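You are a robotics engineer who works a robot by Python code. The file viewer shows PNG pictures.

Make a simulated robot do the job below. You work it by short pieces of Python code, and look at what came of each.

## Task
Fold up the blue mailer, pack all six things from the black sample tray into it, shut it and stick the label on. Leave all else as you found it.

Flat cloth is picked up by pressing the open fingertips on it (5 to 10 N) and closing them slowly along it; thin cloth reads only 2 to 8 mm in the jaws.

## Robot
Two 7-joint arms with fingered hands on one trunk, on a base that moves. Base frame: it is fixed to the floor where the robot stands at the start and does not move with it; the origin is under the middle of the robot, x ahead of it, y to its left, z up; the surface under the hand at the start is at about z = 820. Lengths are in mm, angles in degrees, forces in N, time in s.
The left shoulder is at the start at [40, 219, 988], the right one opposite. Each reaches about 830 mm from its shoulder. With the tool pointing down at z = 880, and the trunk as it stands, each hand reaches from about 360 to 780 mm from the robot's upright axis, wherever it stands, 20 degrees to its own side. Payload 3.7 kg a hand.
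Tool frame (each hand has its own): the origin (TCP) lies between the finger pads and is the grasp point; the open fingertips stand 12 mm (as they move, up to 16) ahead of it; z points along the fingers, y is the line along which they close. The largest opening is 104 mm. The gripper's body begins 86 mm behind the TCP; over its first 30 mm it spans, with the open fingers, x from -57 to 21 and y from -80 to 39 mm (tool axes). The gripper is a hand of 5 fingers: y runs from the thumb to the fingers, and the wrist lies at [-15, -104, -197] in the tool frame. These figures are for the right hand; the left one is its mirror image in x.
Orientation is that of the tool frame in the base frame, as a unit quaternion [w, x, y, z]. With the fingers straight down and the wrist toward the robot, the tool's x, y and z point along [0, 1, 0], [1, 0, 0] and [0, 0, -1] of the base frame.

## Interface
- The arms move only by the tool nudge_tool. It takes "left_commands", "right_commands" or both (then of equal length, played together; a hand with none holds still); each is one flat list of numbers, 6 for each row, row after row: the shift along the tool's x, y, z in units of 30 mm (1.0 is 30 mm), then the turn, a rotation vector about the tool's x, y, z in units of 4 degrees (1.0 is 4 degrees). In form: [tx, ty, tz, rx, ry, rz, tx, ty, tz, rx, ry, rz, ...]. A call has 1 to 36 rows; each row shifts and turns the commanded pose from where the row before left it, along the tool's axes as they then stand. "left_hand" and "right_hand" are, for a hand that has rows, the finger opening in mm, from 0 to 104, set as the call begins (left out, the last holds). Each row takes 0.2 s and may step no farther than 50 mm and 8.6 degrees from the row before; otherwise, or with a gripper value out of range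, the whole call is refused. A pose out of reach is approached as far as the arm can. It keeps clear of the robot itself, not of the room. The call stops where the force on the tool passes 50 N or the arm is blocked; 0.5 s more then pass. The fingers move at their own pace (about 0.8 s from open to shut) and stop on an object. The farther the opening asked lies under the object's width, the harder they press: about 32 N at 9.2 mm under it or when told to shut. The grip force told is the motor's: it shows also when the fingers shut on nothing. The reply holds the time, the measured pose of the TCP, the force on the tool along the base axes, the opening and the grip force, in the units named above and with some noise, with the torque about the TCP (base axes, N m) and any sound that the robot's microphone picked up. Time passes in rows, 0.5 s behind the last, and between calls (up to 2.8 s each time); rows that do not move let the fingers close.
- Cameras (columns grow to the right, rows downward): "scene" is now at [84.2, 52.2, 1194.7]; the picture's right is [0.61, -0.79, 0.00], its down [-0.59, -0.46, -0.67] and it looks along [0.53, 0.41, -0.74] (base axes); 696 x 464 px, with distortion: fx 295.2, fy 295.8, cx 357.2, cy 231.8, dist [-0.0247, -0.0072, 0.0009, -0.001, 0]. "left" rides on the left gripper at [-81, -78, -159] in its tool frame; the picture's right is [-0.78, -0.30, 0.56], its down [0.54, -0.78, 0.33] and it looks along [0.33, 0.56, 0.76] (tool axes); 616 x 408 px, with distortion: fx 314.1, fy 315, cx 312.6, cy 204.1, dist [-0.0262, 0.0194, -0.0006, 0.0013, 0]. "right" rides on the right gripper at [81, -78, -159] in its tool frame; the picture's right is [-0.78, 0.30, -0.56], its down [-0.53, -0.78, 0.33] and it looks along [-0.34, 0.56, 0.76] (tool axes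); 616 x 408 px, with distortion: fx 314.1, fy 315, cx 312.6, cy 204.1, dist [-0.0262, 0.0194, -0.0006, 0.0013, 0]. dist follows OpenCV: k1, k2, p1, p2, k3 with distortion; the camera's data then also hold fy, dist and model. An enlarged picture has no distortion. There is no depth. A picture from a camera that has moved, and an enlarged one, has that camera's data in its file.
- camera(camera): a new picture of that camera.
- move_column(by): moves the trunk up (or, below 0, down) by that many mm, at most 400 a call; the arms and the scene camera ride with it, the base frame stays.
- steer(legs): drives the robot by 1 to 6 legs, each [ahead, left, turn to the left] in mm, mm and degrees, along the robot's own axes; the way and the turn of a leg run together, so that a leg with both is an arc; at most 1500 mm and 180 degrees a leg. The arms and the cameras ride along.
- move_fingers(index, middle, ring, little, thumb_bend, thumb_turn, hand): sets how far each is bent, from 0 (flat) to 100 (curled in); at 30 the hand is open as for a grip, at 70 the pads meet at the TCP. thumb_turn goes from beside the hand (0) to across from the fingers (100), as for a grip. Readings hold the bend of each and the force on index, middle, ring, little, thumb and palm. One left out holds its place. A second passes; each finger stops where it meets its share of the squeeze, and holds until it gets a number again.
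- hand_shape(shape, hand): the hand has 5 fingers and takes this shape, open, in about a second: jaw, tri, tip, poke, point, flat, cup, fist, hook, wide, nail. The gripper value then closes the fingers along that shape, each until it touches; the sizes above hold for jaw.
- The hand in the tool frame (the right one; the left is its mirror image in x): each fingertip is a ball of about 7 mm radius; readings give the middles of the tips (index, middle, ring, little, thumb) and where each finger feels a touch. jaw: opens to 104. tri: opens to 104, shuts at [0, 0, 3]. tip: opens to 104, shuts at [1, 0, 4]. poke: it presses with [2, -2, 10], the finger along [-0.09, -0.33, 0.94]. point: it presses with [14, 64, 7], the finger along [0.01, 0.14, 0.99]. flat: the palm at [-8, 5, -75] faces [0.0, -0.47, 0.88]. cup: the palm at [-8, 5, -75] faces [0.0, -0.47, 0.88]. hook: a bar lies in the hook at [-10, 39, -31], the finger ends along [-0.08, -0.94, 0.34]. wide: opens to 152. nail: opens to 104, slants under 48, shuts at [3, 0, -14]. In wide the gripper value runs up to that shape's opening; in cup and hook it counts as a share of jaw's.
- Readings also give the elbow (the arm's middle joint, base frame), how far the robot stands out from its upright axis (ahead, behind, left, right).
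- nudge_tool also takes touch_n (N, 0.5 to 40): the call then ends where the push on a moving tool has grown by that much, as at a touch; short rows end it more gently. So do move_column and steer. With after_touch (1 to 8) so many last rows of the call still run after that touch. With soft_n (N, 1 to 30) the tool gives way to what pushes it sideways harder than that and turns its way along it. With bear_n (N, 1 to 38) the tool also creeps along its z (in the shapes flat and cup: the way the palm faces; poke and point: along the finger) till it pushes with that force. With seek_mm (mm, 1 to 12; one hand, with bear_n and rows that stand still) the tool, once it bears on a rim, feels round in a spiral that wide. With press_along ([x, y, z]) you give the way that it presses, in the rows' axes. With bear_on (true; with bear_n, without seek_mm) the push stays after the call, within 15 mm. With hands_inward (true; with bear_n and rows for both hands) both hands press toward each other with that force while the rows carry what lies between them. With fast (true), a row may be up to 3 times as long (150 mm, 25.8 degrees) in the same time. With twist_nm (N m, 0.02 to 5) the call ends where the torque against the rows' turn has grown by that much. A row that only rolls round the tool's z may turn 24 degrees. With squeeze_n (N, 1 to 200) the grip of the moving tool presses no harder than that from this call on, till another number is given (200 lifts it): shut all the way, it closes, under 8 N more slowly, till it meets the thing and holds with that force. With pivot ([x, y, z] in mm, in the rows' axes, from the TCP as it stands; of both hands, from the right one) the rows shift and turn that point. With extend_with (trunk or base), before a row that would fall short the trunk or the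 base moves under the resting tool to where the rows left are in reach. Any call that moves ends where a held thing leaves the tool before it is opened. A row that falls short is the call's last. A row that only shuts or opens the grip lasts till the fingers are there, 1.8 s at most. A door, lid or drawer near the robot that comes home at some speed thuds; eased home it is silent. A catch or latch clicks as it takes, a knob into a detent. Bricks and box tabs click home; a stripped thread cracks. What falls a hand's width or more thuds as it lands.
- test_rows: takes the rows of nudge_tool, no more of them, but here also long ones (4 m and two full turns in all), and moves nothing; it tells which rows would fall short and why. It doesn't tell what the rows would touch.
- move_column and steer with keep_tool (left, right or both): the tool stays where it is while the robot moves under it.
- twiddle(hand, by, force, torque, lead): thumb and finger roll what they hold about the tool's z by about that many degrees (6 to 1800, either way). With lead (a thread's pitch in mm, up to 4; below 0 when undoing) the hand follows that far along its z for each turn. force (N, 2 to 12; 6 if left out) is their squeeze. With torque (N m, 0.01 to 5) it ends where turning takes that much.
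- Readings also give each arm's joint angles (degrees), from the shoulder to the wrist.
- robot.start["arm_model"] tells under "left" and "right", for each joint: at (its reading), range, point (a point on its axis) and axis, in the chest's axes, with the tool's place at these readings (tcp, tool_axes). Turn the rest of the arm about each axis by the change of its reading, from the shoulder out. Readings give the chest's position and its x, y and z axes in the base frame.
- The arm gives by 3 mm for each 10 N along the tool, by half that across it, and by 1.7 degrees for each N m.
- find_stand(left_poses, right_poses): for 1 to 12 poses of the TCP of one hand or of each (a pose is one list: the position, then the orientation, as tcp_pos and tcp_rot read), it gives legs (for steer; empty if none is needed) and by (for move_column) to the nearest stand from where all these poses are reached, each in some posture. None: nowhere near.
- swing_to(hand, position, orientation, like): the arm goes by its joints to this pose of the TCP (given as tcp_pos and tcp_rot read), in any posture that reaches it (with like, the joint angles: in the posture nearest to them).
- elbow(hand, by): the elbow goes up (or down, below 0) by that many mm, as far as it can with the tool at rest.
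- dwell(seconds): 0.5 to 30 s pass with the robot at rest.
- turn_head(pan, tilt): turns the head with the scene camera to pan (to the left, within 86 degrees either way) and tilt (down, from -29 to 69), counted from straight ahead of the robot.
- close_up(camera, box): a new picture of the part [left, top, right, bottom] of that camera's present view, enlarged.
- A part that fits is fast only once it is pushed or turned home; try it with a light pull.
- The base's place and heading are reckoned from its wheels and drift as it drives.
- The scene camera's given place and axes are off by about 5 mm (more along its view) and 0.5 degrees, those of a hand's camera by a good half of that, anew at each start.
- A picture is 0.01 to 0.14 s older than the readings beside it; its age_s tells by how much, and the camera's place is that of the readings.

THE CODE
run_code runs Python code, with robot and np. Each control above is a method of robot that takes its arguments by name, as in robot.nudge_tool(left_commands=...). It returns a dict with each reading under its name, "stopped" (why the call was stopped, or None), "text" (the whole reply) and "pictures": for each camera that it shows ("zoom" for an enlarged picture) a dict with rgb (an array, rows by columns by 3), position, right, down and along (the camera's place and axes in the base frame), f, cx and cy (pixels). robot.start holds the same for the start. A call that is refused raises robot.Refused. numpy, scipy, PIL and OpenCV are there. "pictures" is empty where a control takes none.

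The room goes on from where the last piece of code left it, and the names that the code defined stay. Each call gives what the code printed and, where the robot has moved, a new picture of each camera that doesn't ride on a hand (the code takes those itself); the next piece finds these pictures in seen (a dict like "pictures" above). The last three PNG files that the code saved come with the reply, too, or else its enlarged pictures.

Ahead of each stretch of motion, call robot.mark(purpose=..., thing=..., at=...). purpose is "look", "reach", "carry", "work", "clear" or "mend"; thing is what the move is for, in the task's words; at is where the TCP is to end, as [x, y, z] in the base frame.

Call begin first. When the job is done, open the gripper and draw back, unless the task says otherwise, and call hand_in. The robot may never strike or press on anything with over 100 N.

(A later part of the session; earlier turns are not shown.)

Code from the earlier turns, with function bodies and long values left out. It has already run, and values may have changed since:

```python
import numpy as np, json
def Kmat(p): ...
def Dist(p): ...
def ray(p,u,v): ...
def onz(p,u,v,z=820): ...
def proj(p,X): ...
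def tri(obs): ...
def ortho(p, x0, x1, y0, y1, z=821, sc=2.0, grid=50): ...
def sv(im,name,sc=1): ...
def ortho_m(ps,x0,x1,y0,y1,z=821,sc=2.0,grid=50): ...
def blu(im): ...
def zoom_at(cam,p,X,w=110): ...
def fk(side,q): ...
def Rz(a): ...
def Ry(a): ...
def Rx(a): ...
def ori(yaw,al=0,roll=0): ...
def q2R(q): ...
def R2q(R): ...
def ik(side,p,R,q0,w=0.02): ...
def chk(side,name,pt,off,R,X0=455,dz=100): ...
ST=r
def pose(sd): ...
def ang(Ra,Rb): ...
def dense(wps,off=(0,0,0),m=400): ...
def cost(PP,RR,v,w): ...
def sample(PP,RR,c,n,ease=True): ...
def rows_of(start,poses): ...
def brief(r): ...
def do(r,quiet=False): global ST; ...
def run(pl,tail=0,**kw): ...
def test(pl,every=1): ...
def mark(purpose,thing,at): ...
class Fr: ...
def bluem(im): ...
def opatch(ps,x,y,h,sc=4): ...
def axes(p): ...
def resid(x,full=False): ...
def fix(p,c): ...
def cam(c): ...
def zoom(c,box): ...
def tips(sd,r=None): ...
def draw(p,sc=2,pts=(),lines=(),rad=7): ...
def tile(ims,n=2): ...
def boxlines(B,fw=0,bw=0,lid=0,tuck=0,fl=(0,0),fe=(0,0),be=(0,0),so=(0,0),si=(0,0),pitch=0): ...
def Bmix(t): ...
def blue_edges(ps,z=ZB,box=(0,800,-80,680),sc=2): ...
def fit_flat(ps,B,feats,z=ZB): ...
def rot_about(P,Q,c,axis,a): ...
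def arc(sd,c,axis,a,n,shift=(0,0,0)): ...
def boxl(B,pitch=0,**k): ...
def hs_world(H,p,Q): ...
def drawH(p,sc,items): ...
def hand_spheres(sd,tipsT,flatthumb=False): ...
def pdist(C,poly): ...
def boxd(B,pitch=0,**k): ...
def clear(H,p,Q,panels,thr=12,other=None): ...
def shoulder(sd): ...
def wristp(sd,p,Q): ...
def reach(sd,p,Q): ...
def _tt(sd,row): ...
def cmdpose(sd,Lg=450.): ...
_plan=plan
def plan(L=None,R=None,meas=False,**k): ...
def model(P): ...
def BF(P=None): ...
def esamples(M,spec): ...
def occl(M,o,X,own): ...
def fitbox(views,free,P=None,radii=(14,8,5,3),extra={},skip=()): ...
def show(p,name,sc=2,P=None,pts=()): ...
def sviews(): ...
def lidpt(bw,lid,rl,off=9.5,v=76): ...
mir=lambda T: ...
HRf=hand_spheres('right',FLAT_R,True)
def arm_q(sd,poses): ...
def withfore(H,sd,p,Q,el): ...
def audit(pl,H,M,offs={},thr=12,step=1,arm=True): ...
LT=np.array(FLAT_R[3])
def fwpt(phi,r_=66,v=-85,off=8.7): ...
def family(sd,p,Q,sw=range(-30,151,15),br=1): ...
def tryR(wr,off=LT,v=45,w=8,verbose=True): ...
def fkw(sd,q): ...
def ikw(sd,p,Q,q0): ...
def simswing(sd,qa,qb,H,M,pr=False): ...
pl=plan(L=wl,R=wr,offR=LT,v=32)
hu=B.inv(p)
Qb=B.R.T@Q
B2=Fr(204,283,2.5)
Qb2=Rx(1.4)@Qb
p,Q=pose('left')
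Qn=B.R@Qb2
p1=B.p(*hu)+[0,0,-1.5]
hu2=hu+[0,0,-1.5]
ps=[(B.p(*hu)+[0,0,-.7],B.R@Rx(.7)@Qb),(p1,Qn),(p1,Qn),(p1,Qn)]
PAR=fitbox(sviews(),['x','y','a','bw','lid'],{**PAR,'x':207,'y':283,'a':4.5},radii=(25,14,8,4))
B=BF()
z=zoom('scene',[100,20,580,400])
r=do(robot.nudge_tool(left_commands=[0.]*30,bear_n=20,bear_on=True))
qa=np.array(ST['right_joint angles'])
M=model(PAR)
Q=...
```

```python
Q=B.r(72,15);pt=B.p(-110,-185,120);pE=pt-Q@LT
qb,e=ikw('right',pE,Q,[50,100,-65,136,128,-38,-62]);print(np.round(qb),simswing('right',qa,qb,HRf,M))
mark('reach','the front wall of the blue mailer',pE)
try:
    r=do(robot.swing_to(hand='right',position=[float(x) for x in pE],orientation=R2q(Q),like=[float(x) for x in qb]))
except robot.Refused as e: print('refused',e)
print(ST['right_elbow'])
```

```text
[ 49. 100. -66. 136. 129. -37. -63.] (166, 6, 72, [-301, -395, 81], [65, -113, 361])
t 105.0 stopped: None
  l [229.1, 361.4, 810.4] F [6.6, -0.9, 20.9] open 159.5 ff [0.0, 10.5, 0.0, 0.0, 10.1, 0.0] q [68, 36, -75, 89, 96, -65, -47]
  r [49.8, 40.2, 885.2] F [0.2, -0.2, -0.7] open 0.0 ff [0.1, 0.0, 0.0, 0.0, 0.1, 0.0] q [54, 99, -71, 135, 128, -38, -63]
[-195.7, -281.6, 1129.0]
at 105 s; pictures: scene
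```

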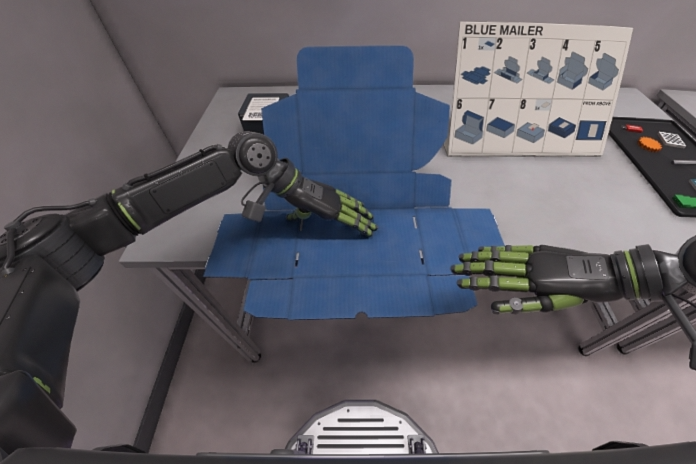

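```python
PAR=fitbox(sviews(),['x','y','a','bw','lid'],PAR,radii=(14,8,4));B=BF();print(ST['right_fingertips'])
HLc=hand_spheres('left',ST['left_fingertips'])
wr=[(B.p(-180,-150,55),B.r(74,24)),(B.p(-196,-115,-5),B.r(71,30)),(B.p(-180,-92,-24),B.r(67,31)),(B.p(-152,-85,-20),B.r(65,31))]
pl=plan(R=wr,offR=LT,v=32);t=test(pl)
audit(pl,{'left':HLc,'right':HRf},model(PAR),{'right':LT})
PH=[0,20,40,60,80,100,120,140,160];AL=[31,31,30,28,25,22,18,14,10]
wr2=[(fwpt(a),B.r(65,al)) for a,al in zip(PH,AL)]
pl2=_plan(R=wr2,offR=LT,v=14,start={'right':pl['right'][1][-1]})
test({'right':(pl['right'][0],pl['right'][1]+pl2['right'][1])})
for (pt,Q),a in zip(wr2,PH): print(a,clear(HRf,pt-Q@LT,Q,model({**PAR,'fw':a}),8,(HLc,*pose('left'))),'| L',clear(HLc,*pose('left'),{k:v for k,v in model({**PAR,'fw':a}).items() if k[0]=='f' and k!='floor'},15)[:60])
```

```text
{'x': 211.2, 'y': 283.1, 'a': 5.0, 'bw': 58.8, 'lid': -0.8} n 418 med 0.53
[[12.4, 95.6, -24.9], [-11.4, 106.2, -19.9], [-33.3, 98.8, -24.3], [-53.9, 71.5, -32.2], [40.0, 56.7, -47.4]]
10 rows: right hand would fall short: row 6, 7, 8, 9 (row 6: joint 5 at its end (1 is at the shoulder); short by 16.0 mm and 1.0 degrees; another posture of the arm reaches the last pose; with extend_with the robot looks for a place from which the rows are in reach)
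right fingertips at the last pose, as now bent (base frame): [[12.0, 229.0, 801.0], [38.0, 232.0, 802.0], [55.0, 216.0, 801.0], [66.0, 184.0, 794.0], [-29.0, 197.0, 800.0]]
0  r [-121 -180  114] r263  |
1  r [-141 -174  100] r254  |
2  r [-161 -164   82] r250  |
3  r [-177 -153   62] r255  |
4  r [-187 -142   39] r263  |
5  r [-194 -130   17] r274 IK2  |
6  r [-196 -115   -5] r290  |
7  r [-186  -97  -22] r299  |
8  r [-165  -87  -23] r302  |
9  r [-152  -85  -20] r303 fw:little 8 |
right [  -4.   69.  -54.  128.  142.   -5. -112.]
25 rows: right hand would fall short: row 6, 7, 8, 9 (row 6: joint 5 at its end (1 is at the shoulder); short by 16.0 mm and 1.0 degrees; another posture of the arm reaches the last pose; with extend_with the robot looks for a place from which the rows are in reach)
right fingertips at the last pose, as now bent (base frame): [[138.0, 239.0, 845.0], [163.0, 242.0, 841.0], [181.0, 226.0, 844.0], [192.0, 193.0, 847.0], [97.0, 209.0, 859.0]]
0 fw:little -5; fe1:little 3 | L table:middle -1
20 fw:little -0; fe1:little 8 | L table:middle -1
40 fw:little 0 | L table:middle -1
60 fw:little 0 | L table:middle -1
80 fw:little 0 | L table:middle -1
100 fw:little 0 | L table:middle -1
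120 fw:little 0 | L table:middle -1
140 fw:little 0 | L table:middle -1
160 fw:ring -4 | L fw:index 9; table:middle -1
at 105 s; pictures: scene, 362_zoom.png, 363_zoom.png, 364_zoom.png
```

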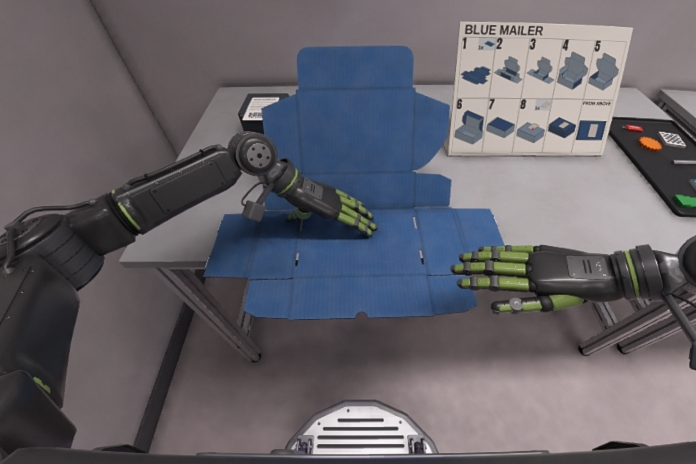

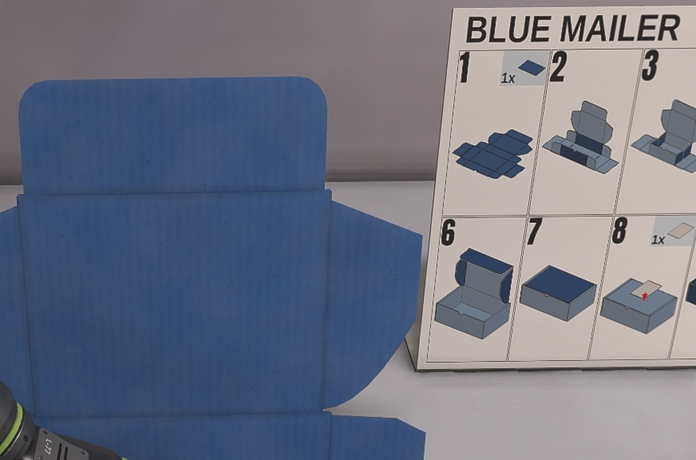

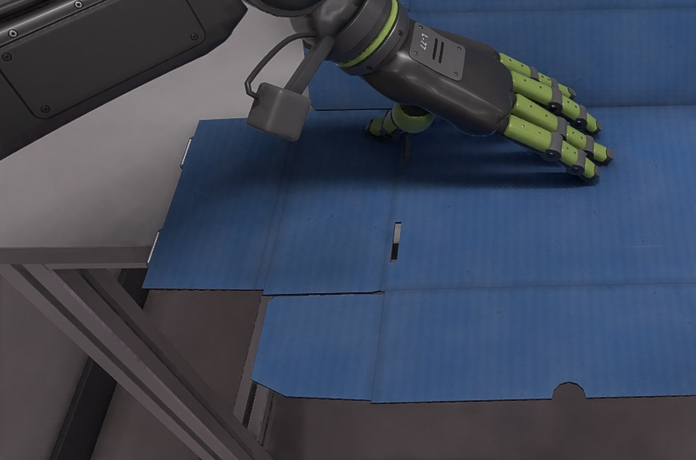

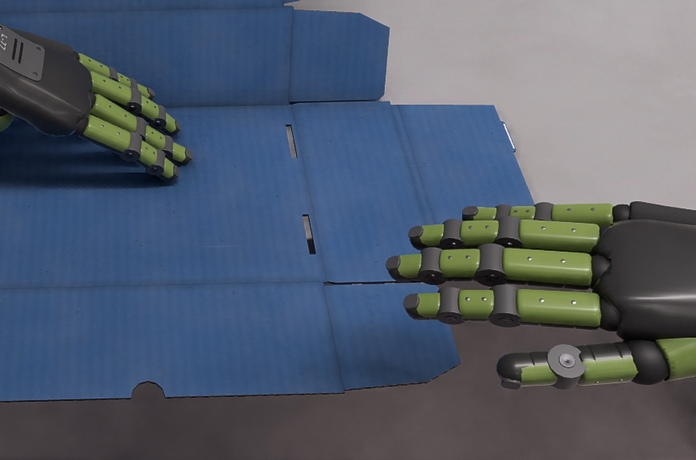

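```python
CR=cmdpose('right')
for Y,a0 in[(78,36),(84,36),(78,28),(72,24)]:
    wr=[(B.p(-175,-150,55),B.r(Y+2,24)),(B.p(-194,-115,-5),B.r(Y+3,a0-3)),(B.p(-180,-92,-24),B.r(Y+1,a0)),(B.p(-152,-85,-20),B.r(Y,a0))]
    AL=[a0,a0-2,30,28,25,22,20,19,19];YY=np.linspace(Y,70,9)
    wr2=[(fwpt(a),B.r(y,al)) for a,al,y in zip(PH,AL,YY)]
    pl=_plan(R=wr,offR=LT,v=32,start={'right':CR});pl2=_plan(R=wr2,offR=LT,v=14,start={'right':pl['right'][1][-1]})
    print(Y,a0);test({'right':(pl['right'][0],pl['right'][1]+pl2['right'][1])})
    print([clear(HRf,pt-Q@LT,Q,model({**PAR,'fw':a}),5,(HLc,*pose('left'))) for (pt,Q),a in zip(wr2,PH)])
```

```text
78 36
25 rows: every row is in reach
right fingertips at the last pose, as now bent (base frame): [[135.0, 235.0, 848.0], [160.0, 240.0, 847.0], [179.0, 226.0, 848.0], [192.0, 194.0, 847.0], [97.0, 200.0, 856.0]]
['fw:little -3; fe1:little -1', 'fw:little -0; fe1:little 3', 'fw:little 0', 'fw:little 0', 'fw:little 0', 'fw:little 0', 'fw:little 0', 'fw:little 0', 'fw:little 0']
84 36
25 rows: every row is in reach
right fingertips at the last pose, as now bent (base frame): [[135.0, 235.0, 848.0], [160.0, 240.0, 847.0], [179.0, 226.0, 848.0], [192.0, 194.0, 847.0], [97.0, 200.0, 856.0]]
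['fw:little -3; fe1:palm -3', 'fw:little -1; fe1:little 1', 'fw:little 0; fe1:little 4', 'fw:little 0', 'fw:little 0', 'fw:little 0', 'fw:little 0', 'fw:little 0', 'fw:little 0']
78 28
24 rows: every row is in reach
right fingertips at the last pose, as now bent (base frame): [[135.0, 235.0, 848.0], [160.0, 240.0, 847.0], [179.0, 226.0, 848.0], [192.0, 194.0, 847.0], [96.0, 200.0, 856.0]]
['fw:little -7; fe1:little -6', 'fw:little -4; fe1:little -1', 'fw:little 0', 'fw:little 0', 'fw:little 0', 'fw:little 0', 'fw:little 0', 'fw:little 0', 'fw:little 0']
72 24
25 rows: every row is in reach
right fingertips at the last pose, as now bent (base frame): [[135.0, 235.0, 848.0], [160.0, 240.0, 846.0], [179.0, 226.0, 848.0], [192.0, 194.0, 847.0], [97.0, 200.0, 856.0]]
['fw:little -9; fe1:little -3', 'fw:little -4; fe1:little 1', 'fw:little 0', 'fw:little 0', 'fw:little 0', 'fw:little 0', 'fw:little 0', 'fw:little 0', 'fw:little 0']
at 105 s; pictures: scene
```

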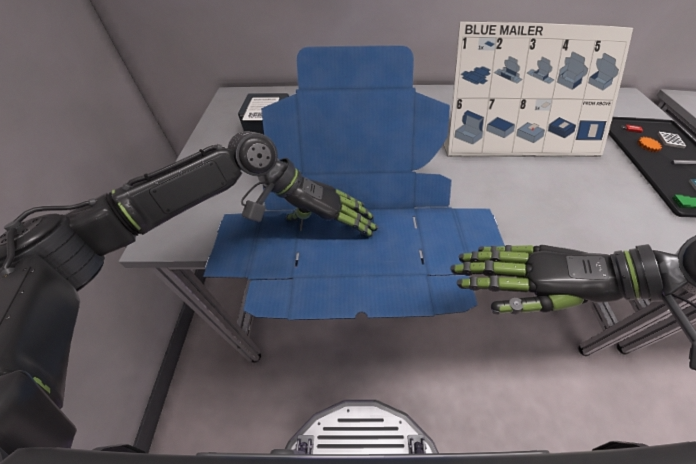

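```python
Y,a0=78,36
wr=[(B.p(-175,-148,55),B.r(Y+2,24)),(B.p(-196,-112,-5),B.r(Y+3,a0-3)),(B.p(-180,-86,-26),B.r(Y+1,a0)),(B.p(-152,-75,-22),B.r(Y,a0))]
AL=[a0,a0-2,30,28,25,22,20,19,19];YY=np.linspace(Y,70,9)
wr2=[(fwpt(a,v=-75),B.r(y,al)) for a,al,y in zip(PH,AL,YY)]
pl=plan(R=wr,offR=LT,v=32)
mark('reach','the front wall of the blue mailer',pl['right'][1][-1][0])
r=run(pl);print(B.inv(tips('right'))[3])
if not r['stopped'] and 'short' not in r['text']:
    pl=plan(R=wr2[:6],offR=LT,v=12)
    mark('work','the front wall of the blue mailer',pl['right'][1][-1][0])
    r=run(pl,tail=2);print(B.inv(tips('right'))[3],r.get('right_touch'),r['right_fingertips'])
Rc=cam('right');PAR=fitbox(sviews()+[Rc],['x','y','a','bw','lid','fw','fe1'],{**PAR,'fw':98},radii=(14,8,4))
z=zoom('scene',[160,100,580,380]);show(z,'z1.png');show(Rc,'r.png')
```

```text
t 107.8 stopped: None
  l [228.8, 361.5, 810.3] F [4.6, -1.1, 19.8] open 160.1 ff [0.0, 10.2, 0.1, 0.1, 9.8, 0.1] q [68, 36, -75, 89, 96, -65, -47]
  r [8.3, 161.8, 723.5] F [0.0, -0.3, 0.1] open 0.0 ff [0.0, 0.0, 0.1, 0.0, 0.1, 0.1] q [10, 67, -62, 118, 151, -24, -120]
  # right joints allow a turn about the tool's z of: [100.0, -220.0]
[-151.88660728  -74.60732812  -26.34117165]
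t 111.3 stopped: None
  l [228.7, 361.2, 809.0] F [6.4, -4.0, 18.8] open 163.1 ff [0.1, 8.3, 3.4, 0.0, 7.4, 0.1] q [68, 36, -75, 89, 95, -64, -46]
  r [68.1, 157.3, 825.5] F [-4.3, 0.0, -0.6] open 0.0 ff [0.0, 0.0, 0.0, 3.0, 0.0, 0.0] q [48, 74, -75, 133, 96, -24, -38]
  # right joints allow a turn about the tool's z of: [0.0, -220.0]
[-83.37703398 -73.77866828  69.81920068] [None, None, None, [-59.9, 83.1, -38.5], None] [[12.4, 95.6, -24.9], [-11.4, 106.2, -19.9], [-33.3, 98.8, -24.3], [-56.3, 77.3, -37.9], [40.0, 56.7, -47.4]]
{'x': 216.8, 'y': 281.6, 'a': 6.9, 'bw': 61.1, 'lid': -6.0, 'fw': 91.3, 'fe1': -1.5} n 530 med 0.55
at 111 s; pictures: scene, z1.png, r.png
```

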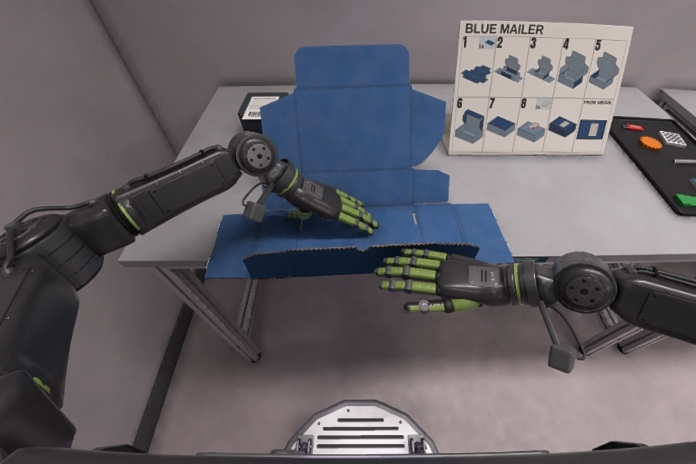

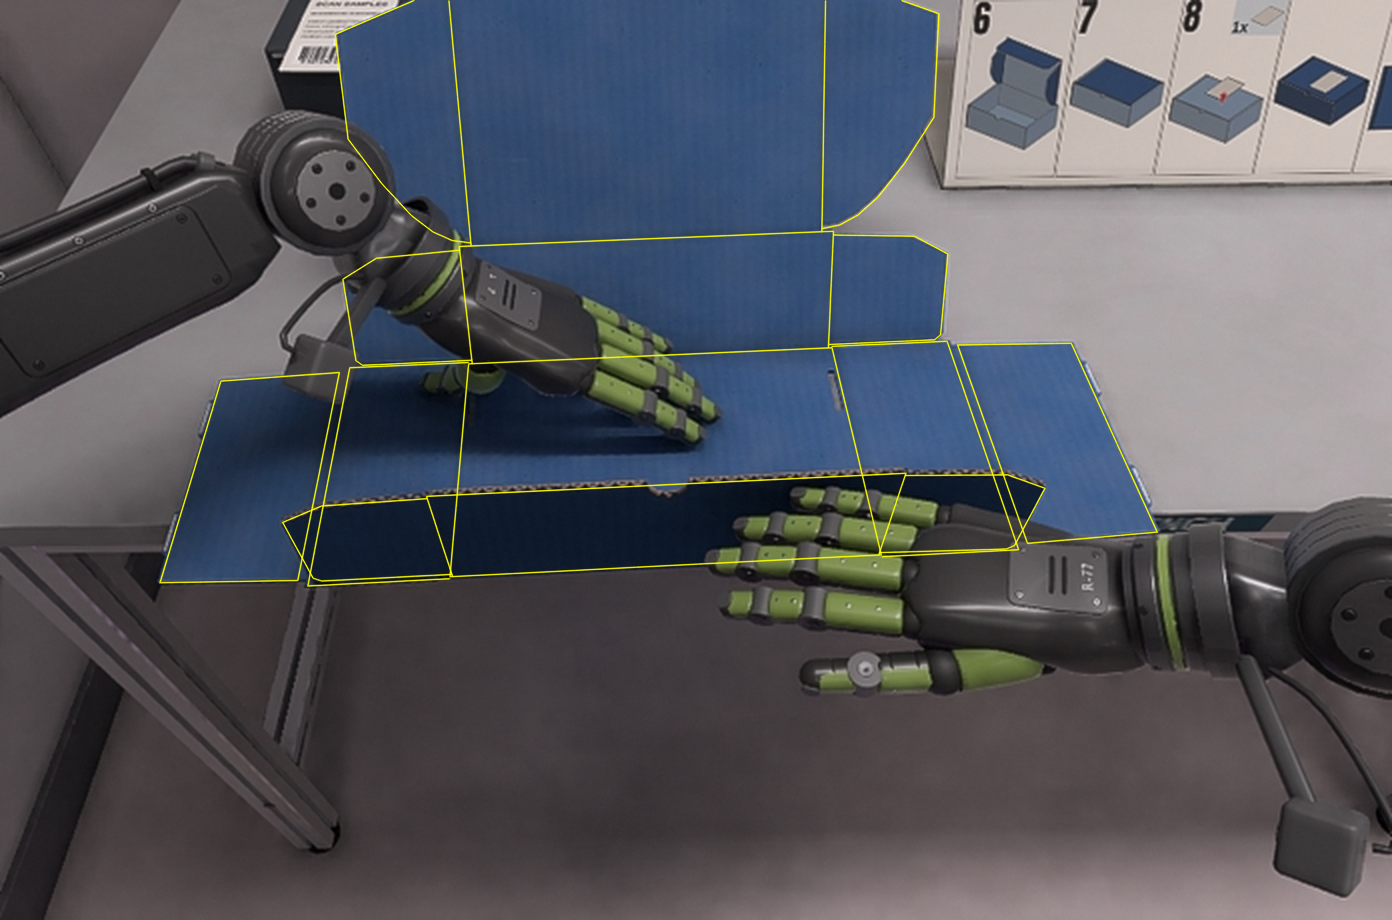

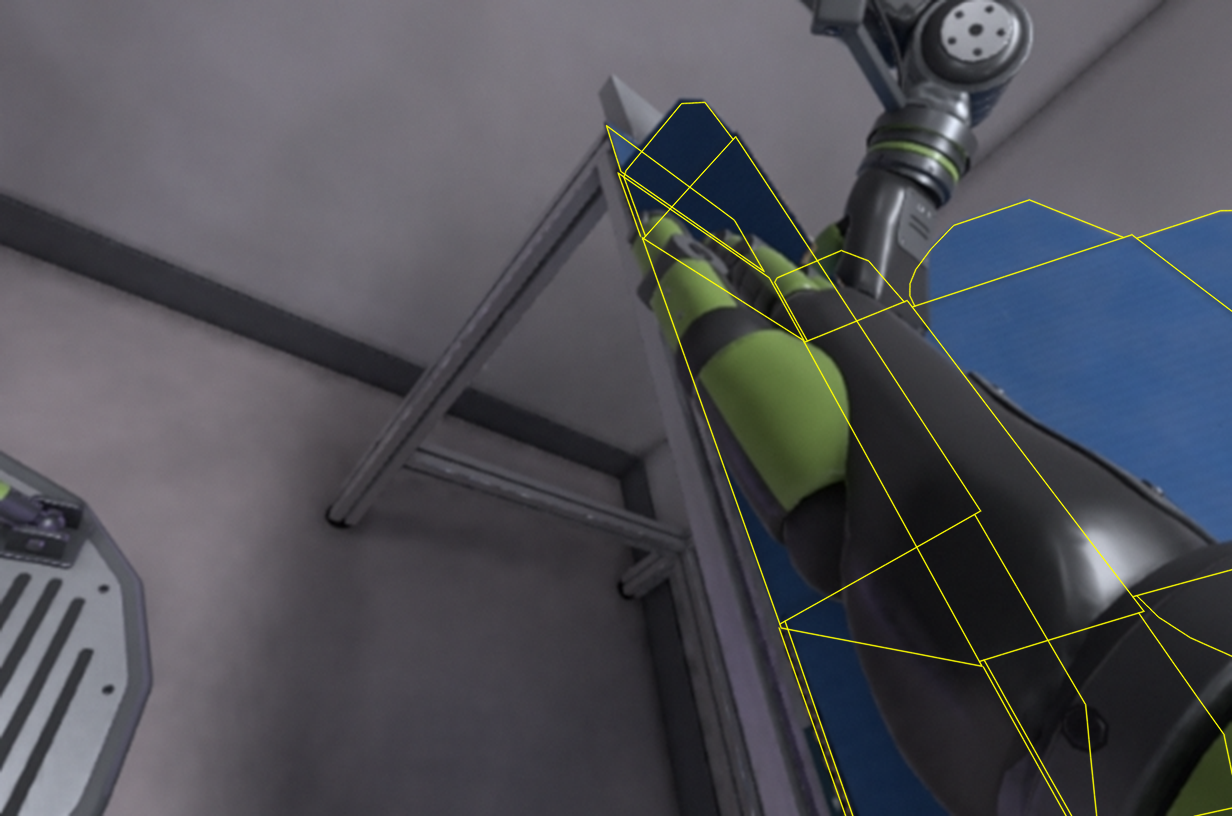

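```python
B=BF();print(B.inv(tips('left')),B.inv(tips('right'))[3])
LT=np.array([-55.5,76.5,-36.5])
wr2=[(fwpt(a,r_=63,v=-72),B.r(y,al)) for a,al,y in [(110,21,71),(130,19,70),(148,19,70),(163,19,70)]]
HLc=hand_spheres('left',ST['left_fingertips'])
for (pt,Q),a in zip(wr2,(110,130,148,163)): print(a,clear(HRf,pt-Q@LT,Q,model({**PAR,'fw':a}),8,(HLc,*pose('left'))),'| L',clear(HLc,*pose('left'),{k:v for k,v in model({**PAR,'fw':a}).items() if k[0]=='f' and k!='floor'},15)[:60])
pl=plan(R=wr2,offR=LT,v=12);t=test(pl)
mark('work','the front wall of the blue mailer',pl['right'][1][-1][0])
r=run(pl,tail=2,touch_n=9);print(B.inv(tips('right'))[3],r.get('right_touch'),r['right_fingertips'])
Rc=cam('right');PAR=fitbox(sviews()+[Rc],['x','y','a','bw','lid','fw','fe1'],{**PAR,'fw':160,'lid':0},radii=(14,8,4))
z=zoom('scene',[160,100,580,380]);show(z,'z1.png');show(Rc,'r.png')
```

```text
[[  2.54349168 -19.38078856  12.11223617]
 [ 22.68542657 -32.64150481   9.12294472]
 [ 45.06797357 -20.04599196   7.91271902]
 [ 68.20872902  -4.48993036  25.25297231]
 [ 60.13503588 148.46680882   9.19708809]] [-91.14404679 -68.85985509  69.81920068]
110 fw:little 1 | L table:ring 1
130 fw:little 0 | L table:ring 1
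148 fw:little 0 | L fw:index 12; table:ring 1
163 fw:ring -0 | L fw:index 2; table:ring 1
8 rows: every row is in reach
right fingertips at the last pose, as now bent (base frame): [[139.0, 244.0, 843.0], [163.0, 249.0, 842.0], [183.0, 236.0, 843.0], [200.0, 207.0, 849.0], [101.0, 207.0, 851.0]]
t 114.6 stopped: stopped in row 7 (right hand): the force on the tool changed by as much as was asked; the commanded pose now lies on the row's line, as far along as the tool got
  l [227.1, 360.3, 807.6] F [4.5, -2.7, 21.0] open 162.7 ff [1.9, 8.1, 0.0, 0.0, 10.6, 0.0] q [68, 36, -75, 89, 95, -64, -46]
  r [122.7, 161.0, 806.7] F [-5.8, -0.9, 5.1] open 0.0 ff [0.0, 0.0, 0.0, 7.1, 0.1, 0.0] q [49, 67, -74, 123, 96, -28, -40]
  # right joints allow a turn about the tool's z of: [0.0, -190.0]
  # stopped in row 7 (right hand): the force on the tool changed by as much as was asked; the commanded pose now lies on the row's line, as far along as the tool got
[-37.93500493 -71.1109161   48.23626506] [None, None, None, [-57.4, 76.0, -32.5], None] [[12.4, 95.6, -24.9], [-11.4, 106.2, -19.9], [-33.3, 98.8, -24.3], [-55.0, 75.9, -35.9], [40.0, 56.7, -47.4]]
{'x': 218.8, 'y': 282.3, 'a': 9.2, 'bw': 62.0, 'lid': -7.4, 'fw': 144.4, 'fe1': 14.8} n 459 med 0.43
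at 115 s; pictures: scene, z1.png, r.png
```

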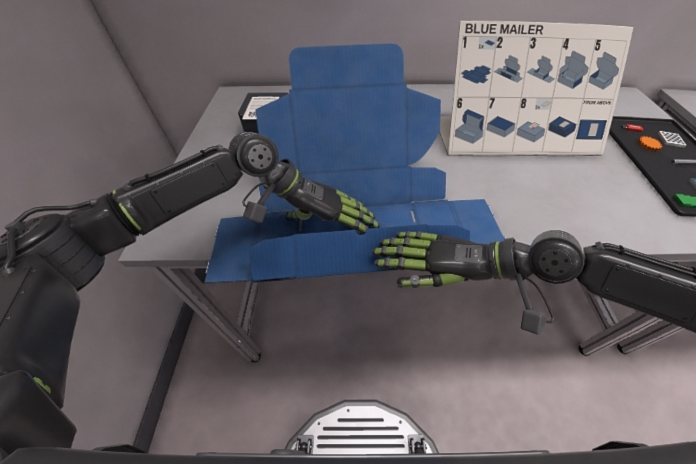

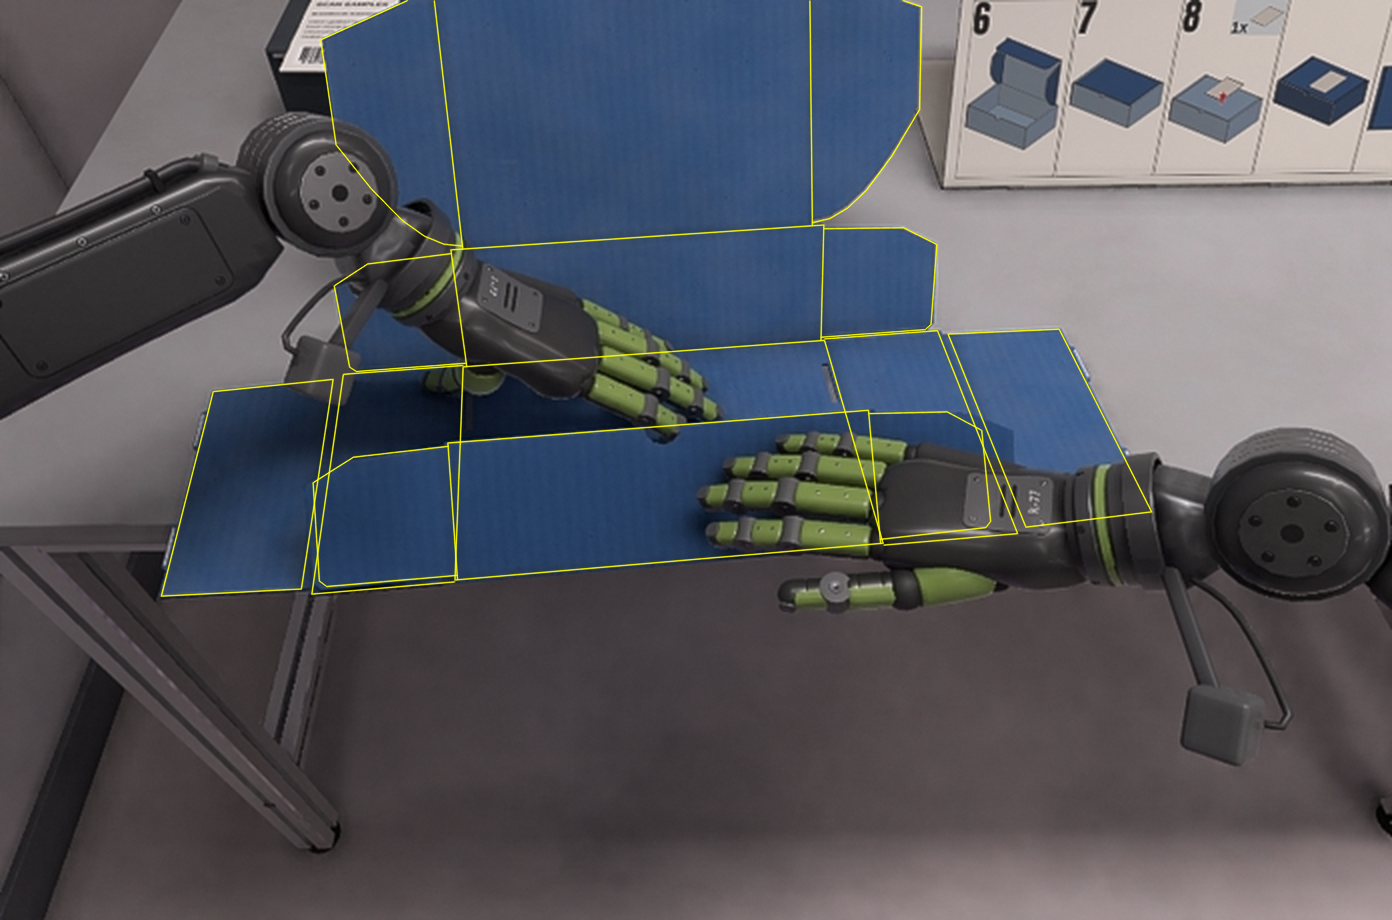

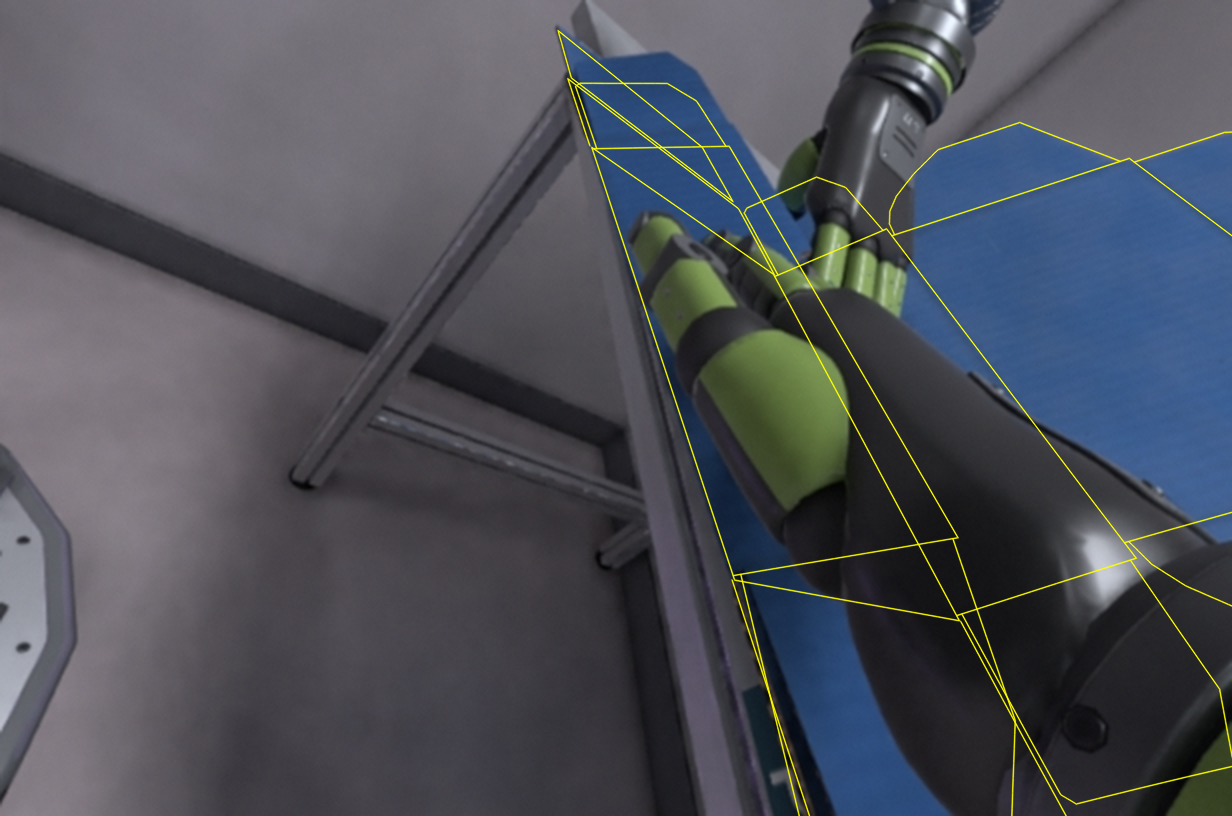

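```python
Lc=cam('left');V=sviews()+[Rc,Lc]
PAR=fitbox(V,['x','y','a','bw','lid','fw','fe1','fe0','pitch'],{**PAR,'fw':133,'fe1':0,'lid':-2,'bw':58},radii=(12,8,4))
show(z,'z1.png');show(Lc,'l.png');show(Rc,'r.png')
```

```text
{'x': 218.9, 'y': 282.4, 'a': 9.2, 'bw': 59.8, 'lid': -3.8, 'fw': 135.8, 'fe1': -8.8, 'fe0': -8.2, 'pitch': -0.3} n 613 med 0.49
at 115 s; pictures: z1.png, l.png, r.png
```

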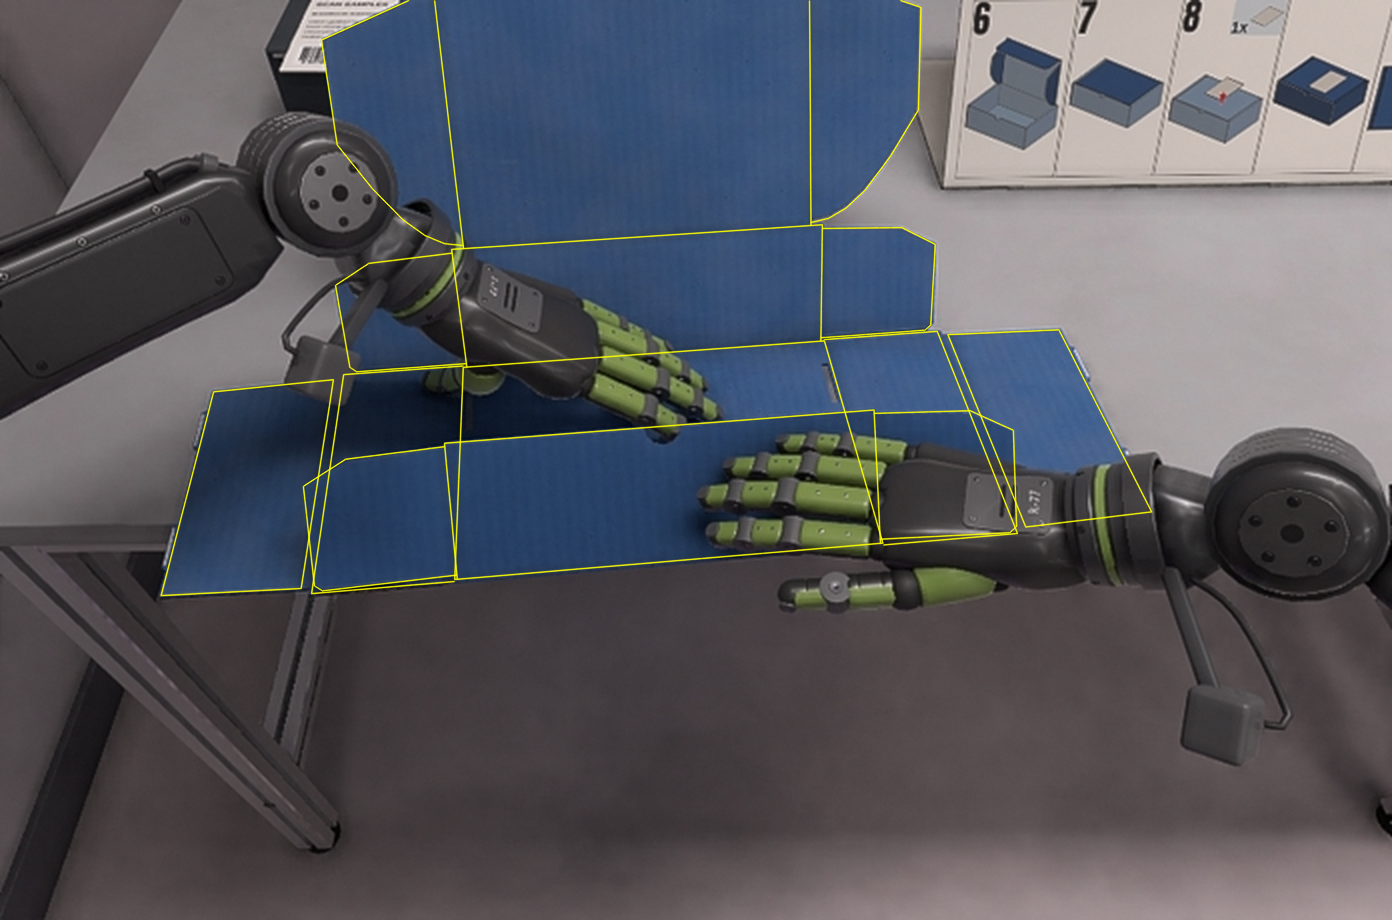

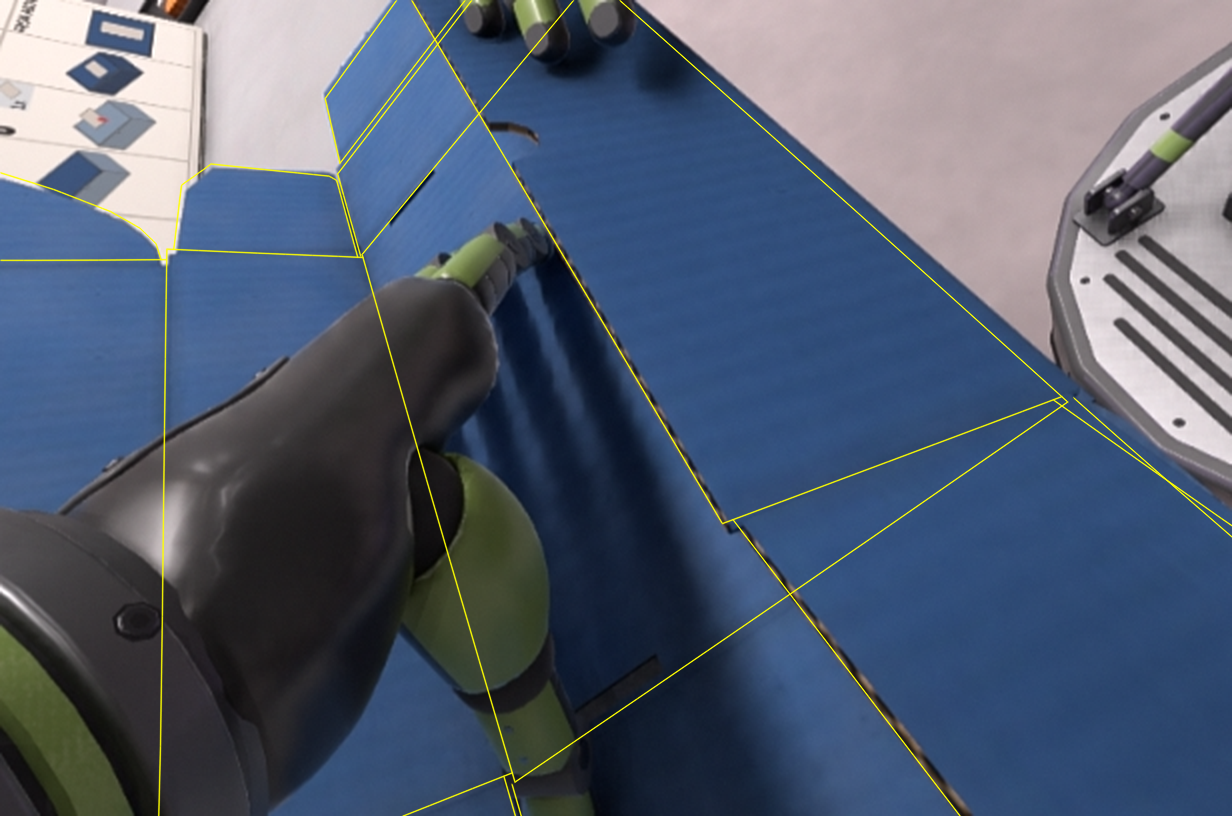

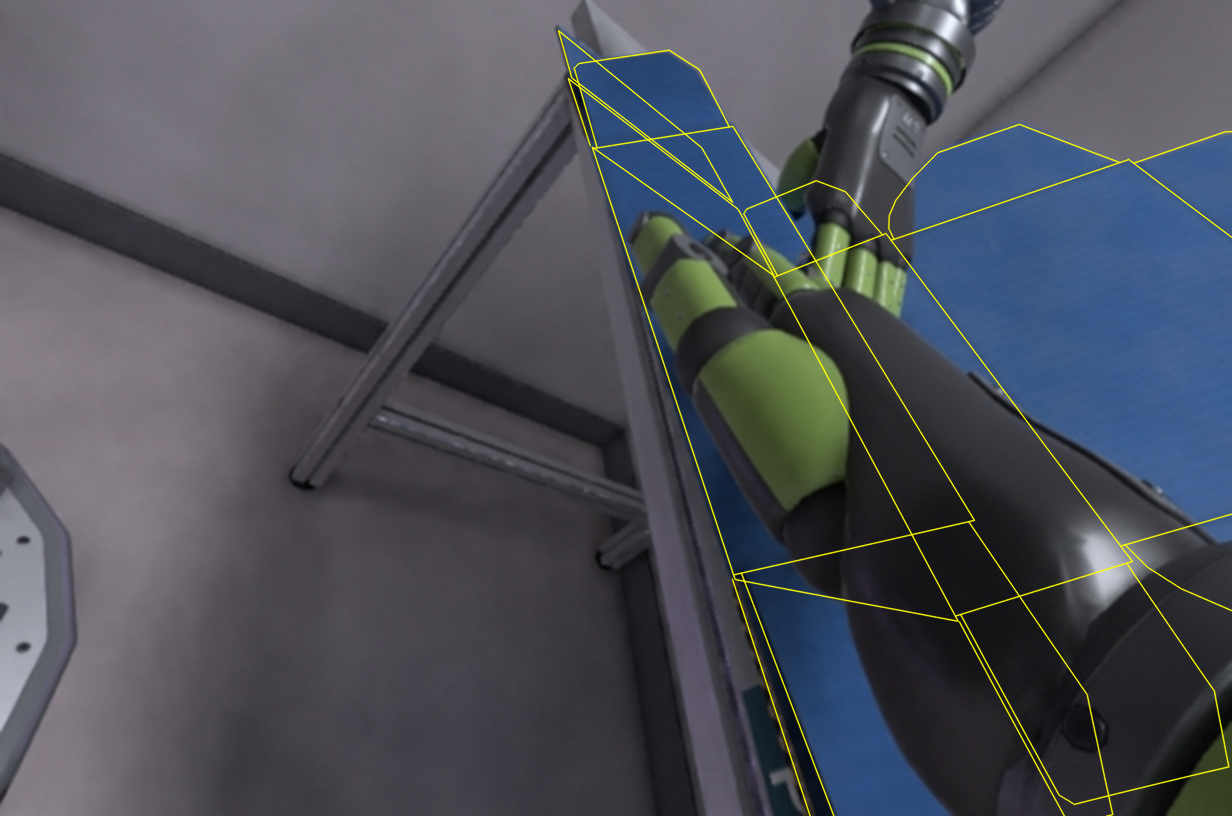

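```python
B=BF()
wr=[(fwpt(115,r_=65,v=-75),B.r(70,20)),(fwpt(88,r_=65,v=-80),B.r(70,21)),(fwpt(62,r_=65,v=-95),B.r(70,22)),(fwpt(45,r_=68,v=-140),B.r(68,20))]
pl=plan(R=wr,offR=LT,v=20);t=test(pl)
mark('clear','the front wall of the blue mailer',pl['right'][1][-1][0])
r=run(pl,tail=1);print(r.get('right_touch'))
Rc=cam('right');Lc=cam('left');V=sviews()+[Rc,Lc]
PAR=fitbox(V,['x','y','a','bw','lid','fw','fe1','fe0'],{**PAR,'fw':72,'fe1':0,'fe0':0,'pitch':0},radii=(25,14,8,4))
z=zoom('scene',[160,100,580,380]);show(z,'z1.png');show(Lc,'l.png');show(Rc,'r.png')
```

```text
9 rows: every row is in reach
right fingertips at the last pose, as now bent (base frame): [[44.0, 159.0, 859.0], [69.0, 165.0, 858.0], [88.0, 151.0, 859.0], [104.0, 122.0, 863.0], [7.0, 122.0, 866.0]]
t 117.0 stopped: None
  l [226.8, 360.1, 808.1] F [4.3, -2.3, 20.9] open 160.7 ff [2.5, 7.9, 0.0, 0.0, 9.9, 0.0] q [68, 36, -75, 89, 95, -64, -46]
  r [38.8, 74.4, 805.0] F [0.8, -0.3, -0.7] open 0.0 ff [0.0, 0.1, 0.0, 0.1, 0.0, 0.0] q [34, 90, -71, 132, 131, -23, -81]
  # right joints allow a turn about the tool's z of: [10.0, -190.0]
None
{'x': 217.8, 'y': 282.0, 'a': 9.2, 'bw': 58.4, 'lid': -2.5, 'fw': 70.1, 'fe1': -2.7, 'fe0': -2.8} n 627 med 0.59
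at 117 s; pictures: scene, z1.png, l.png, r.png
```

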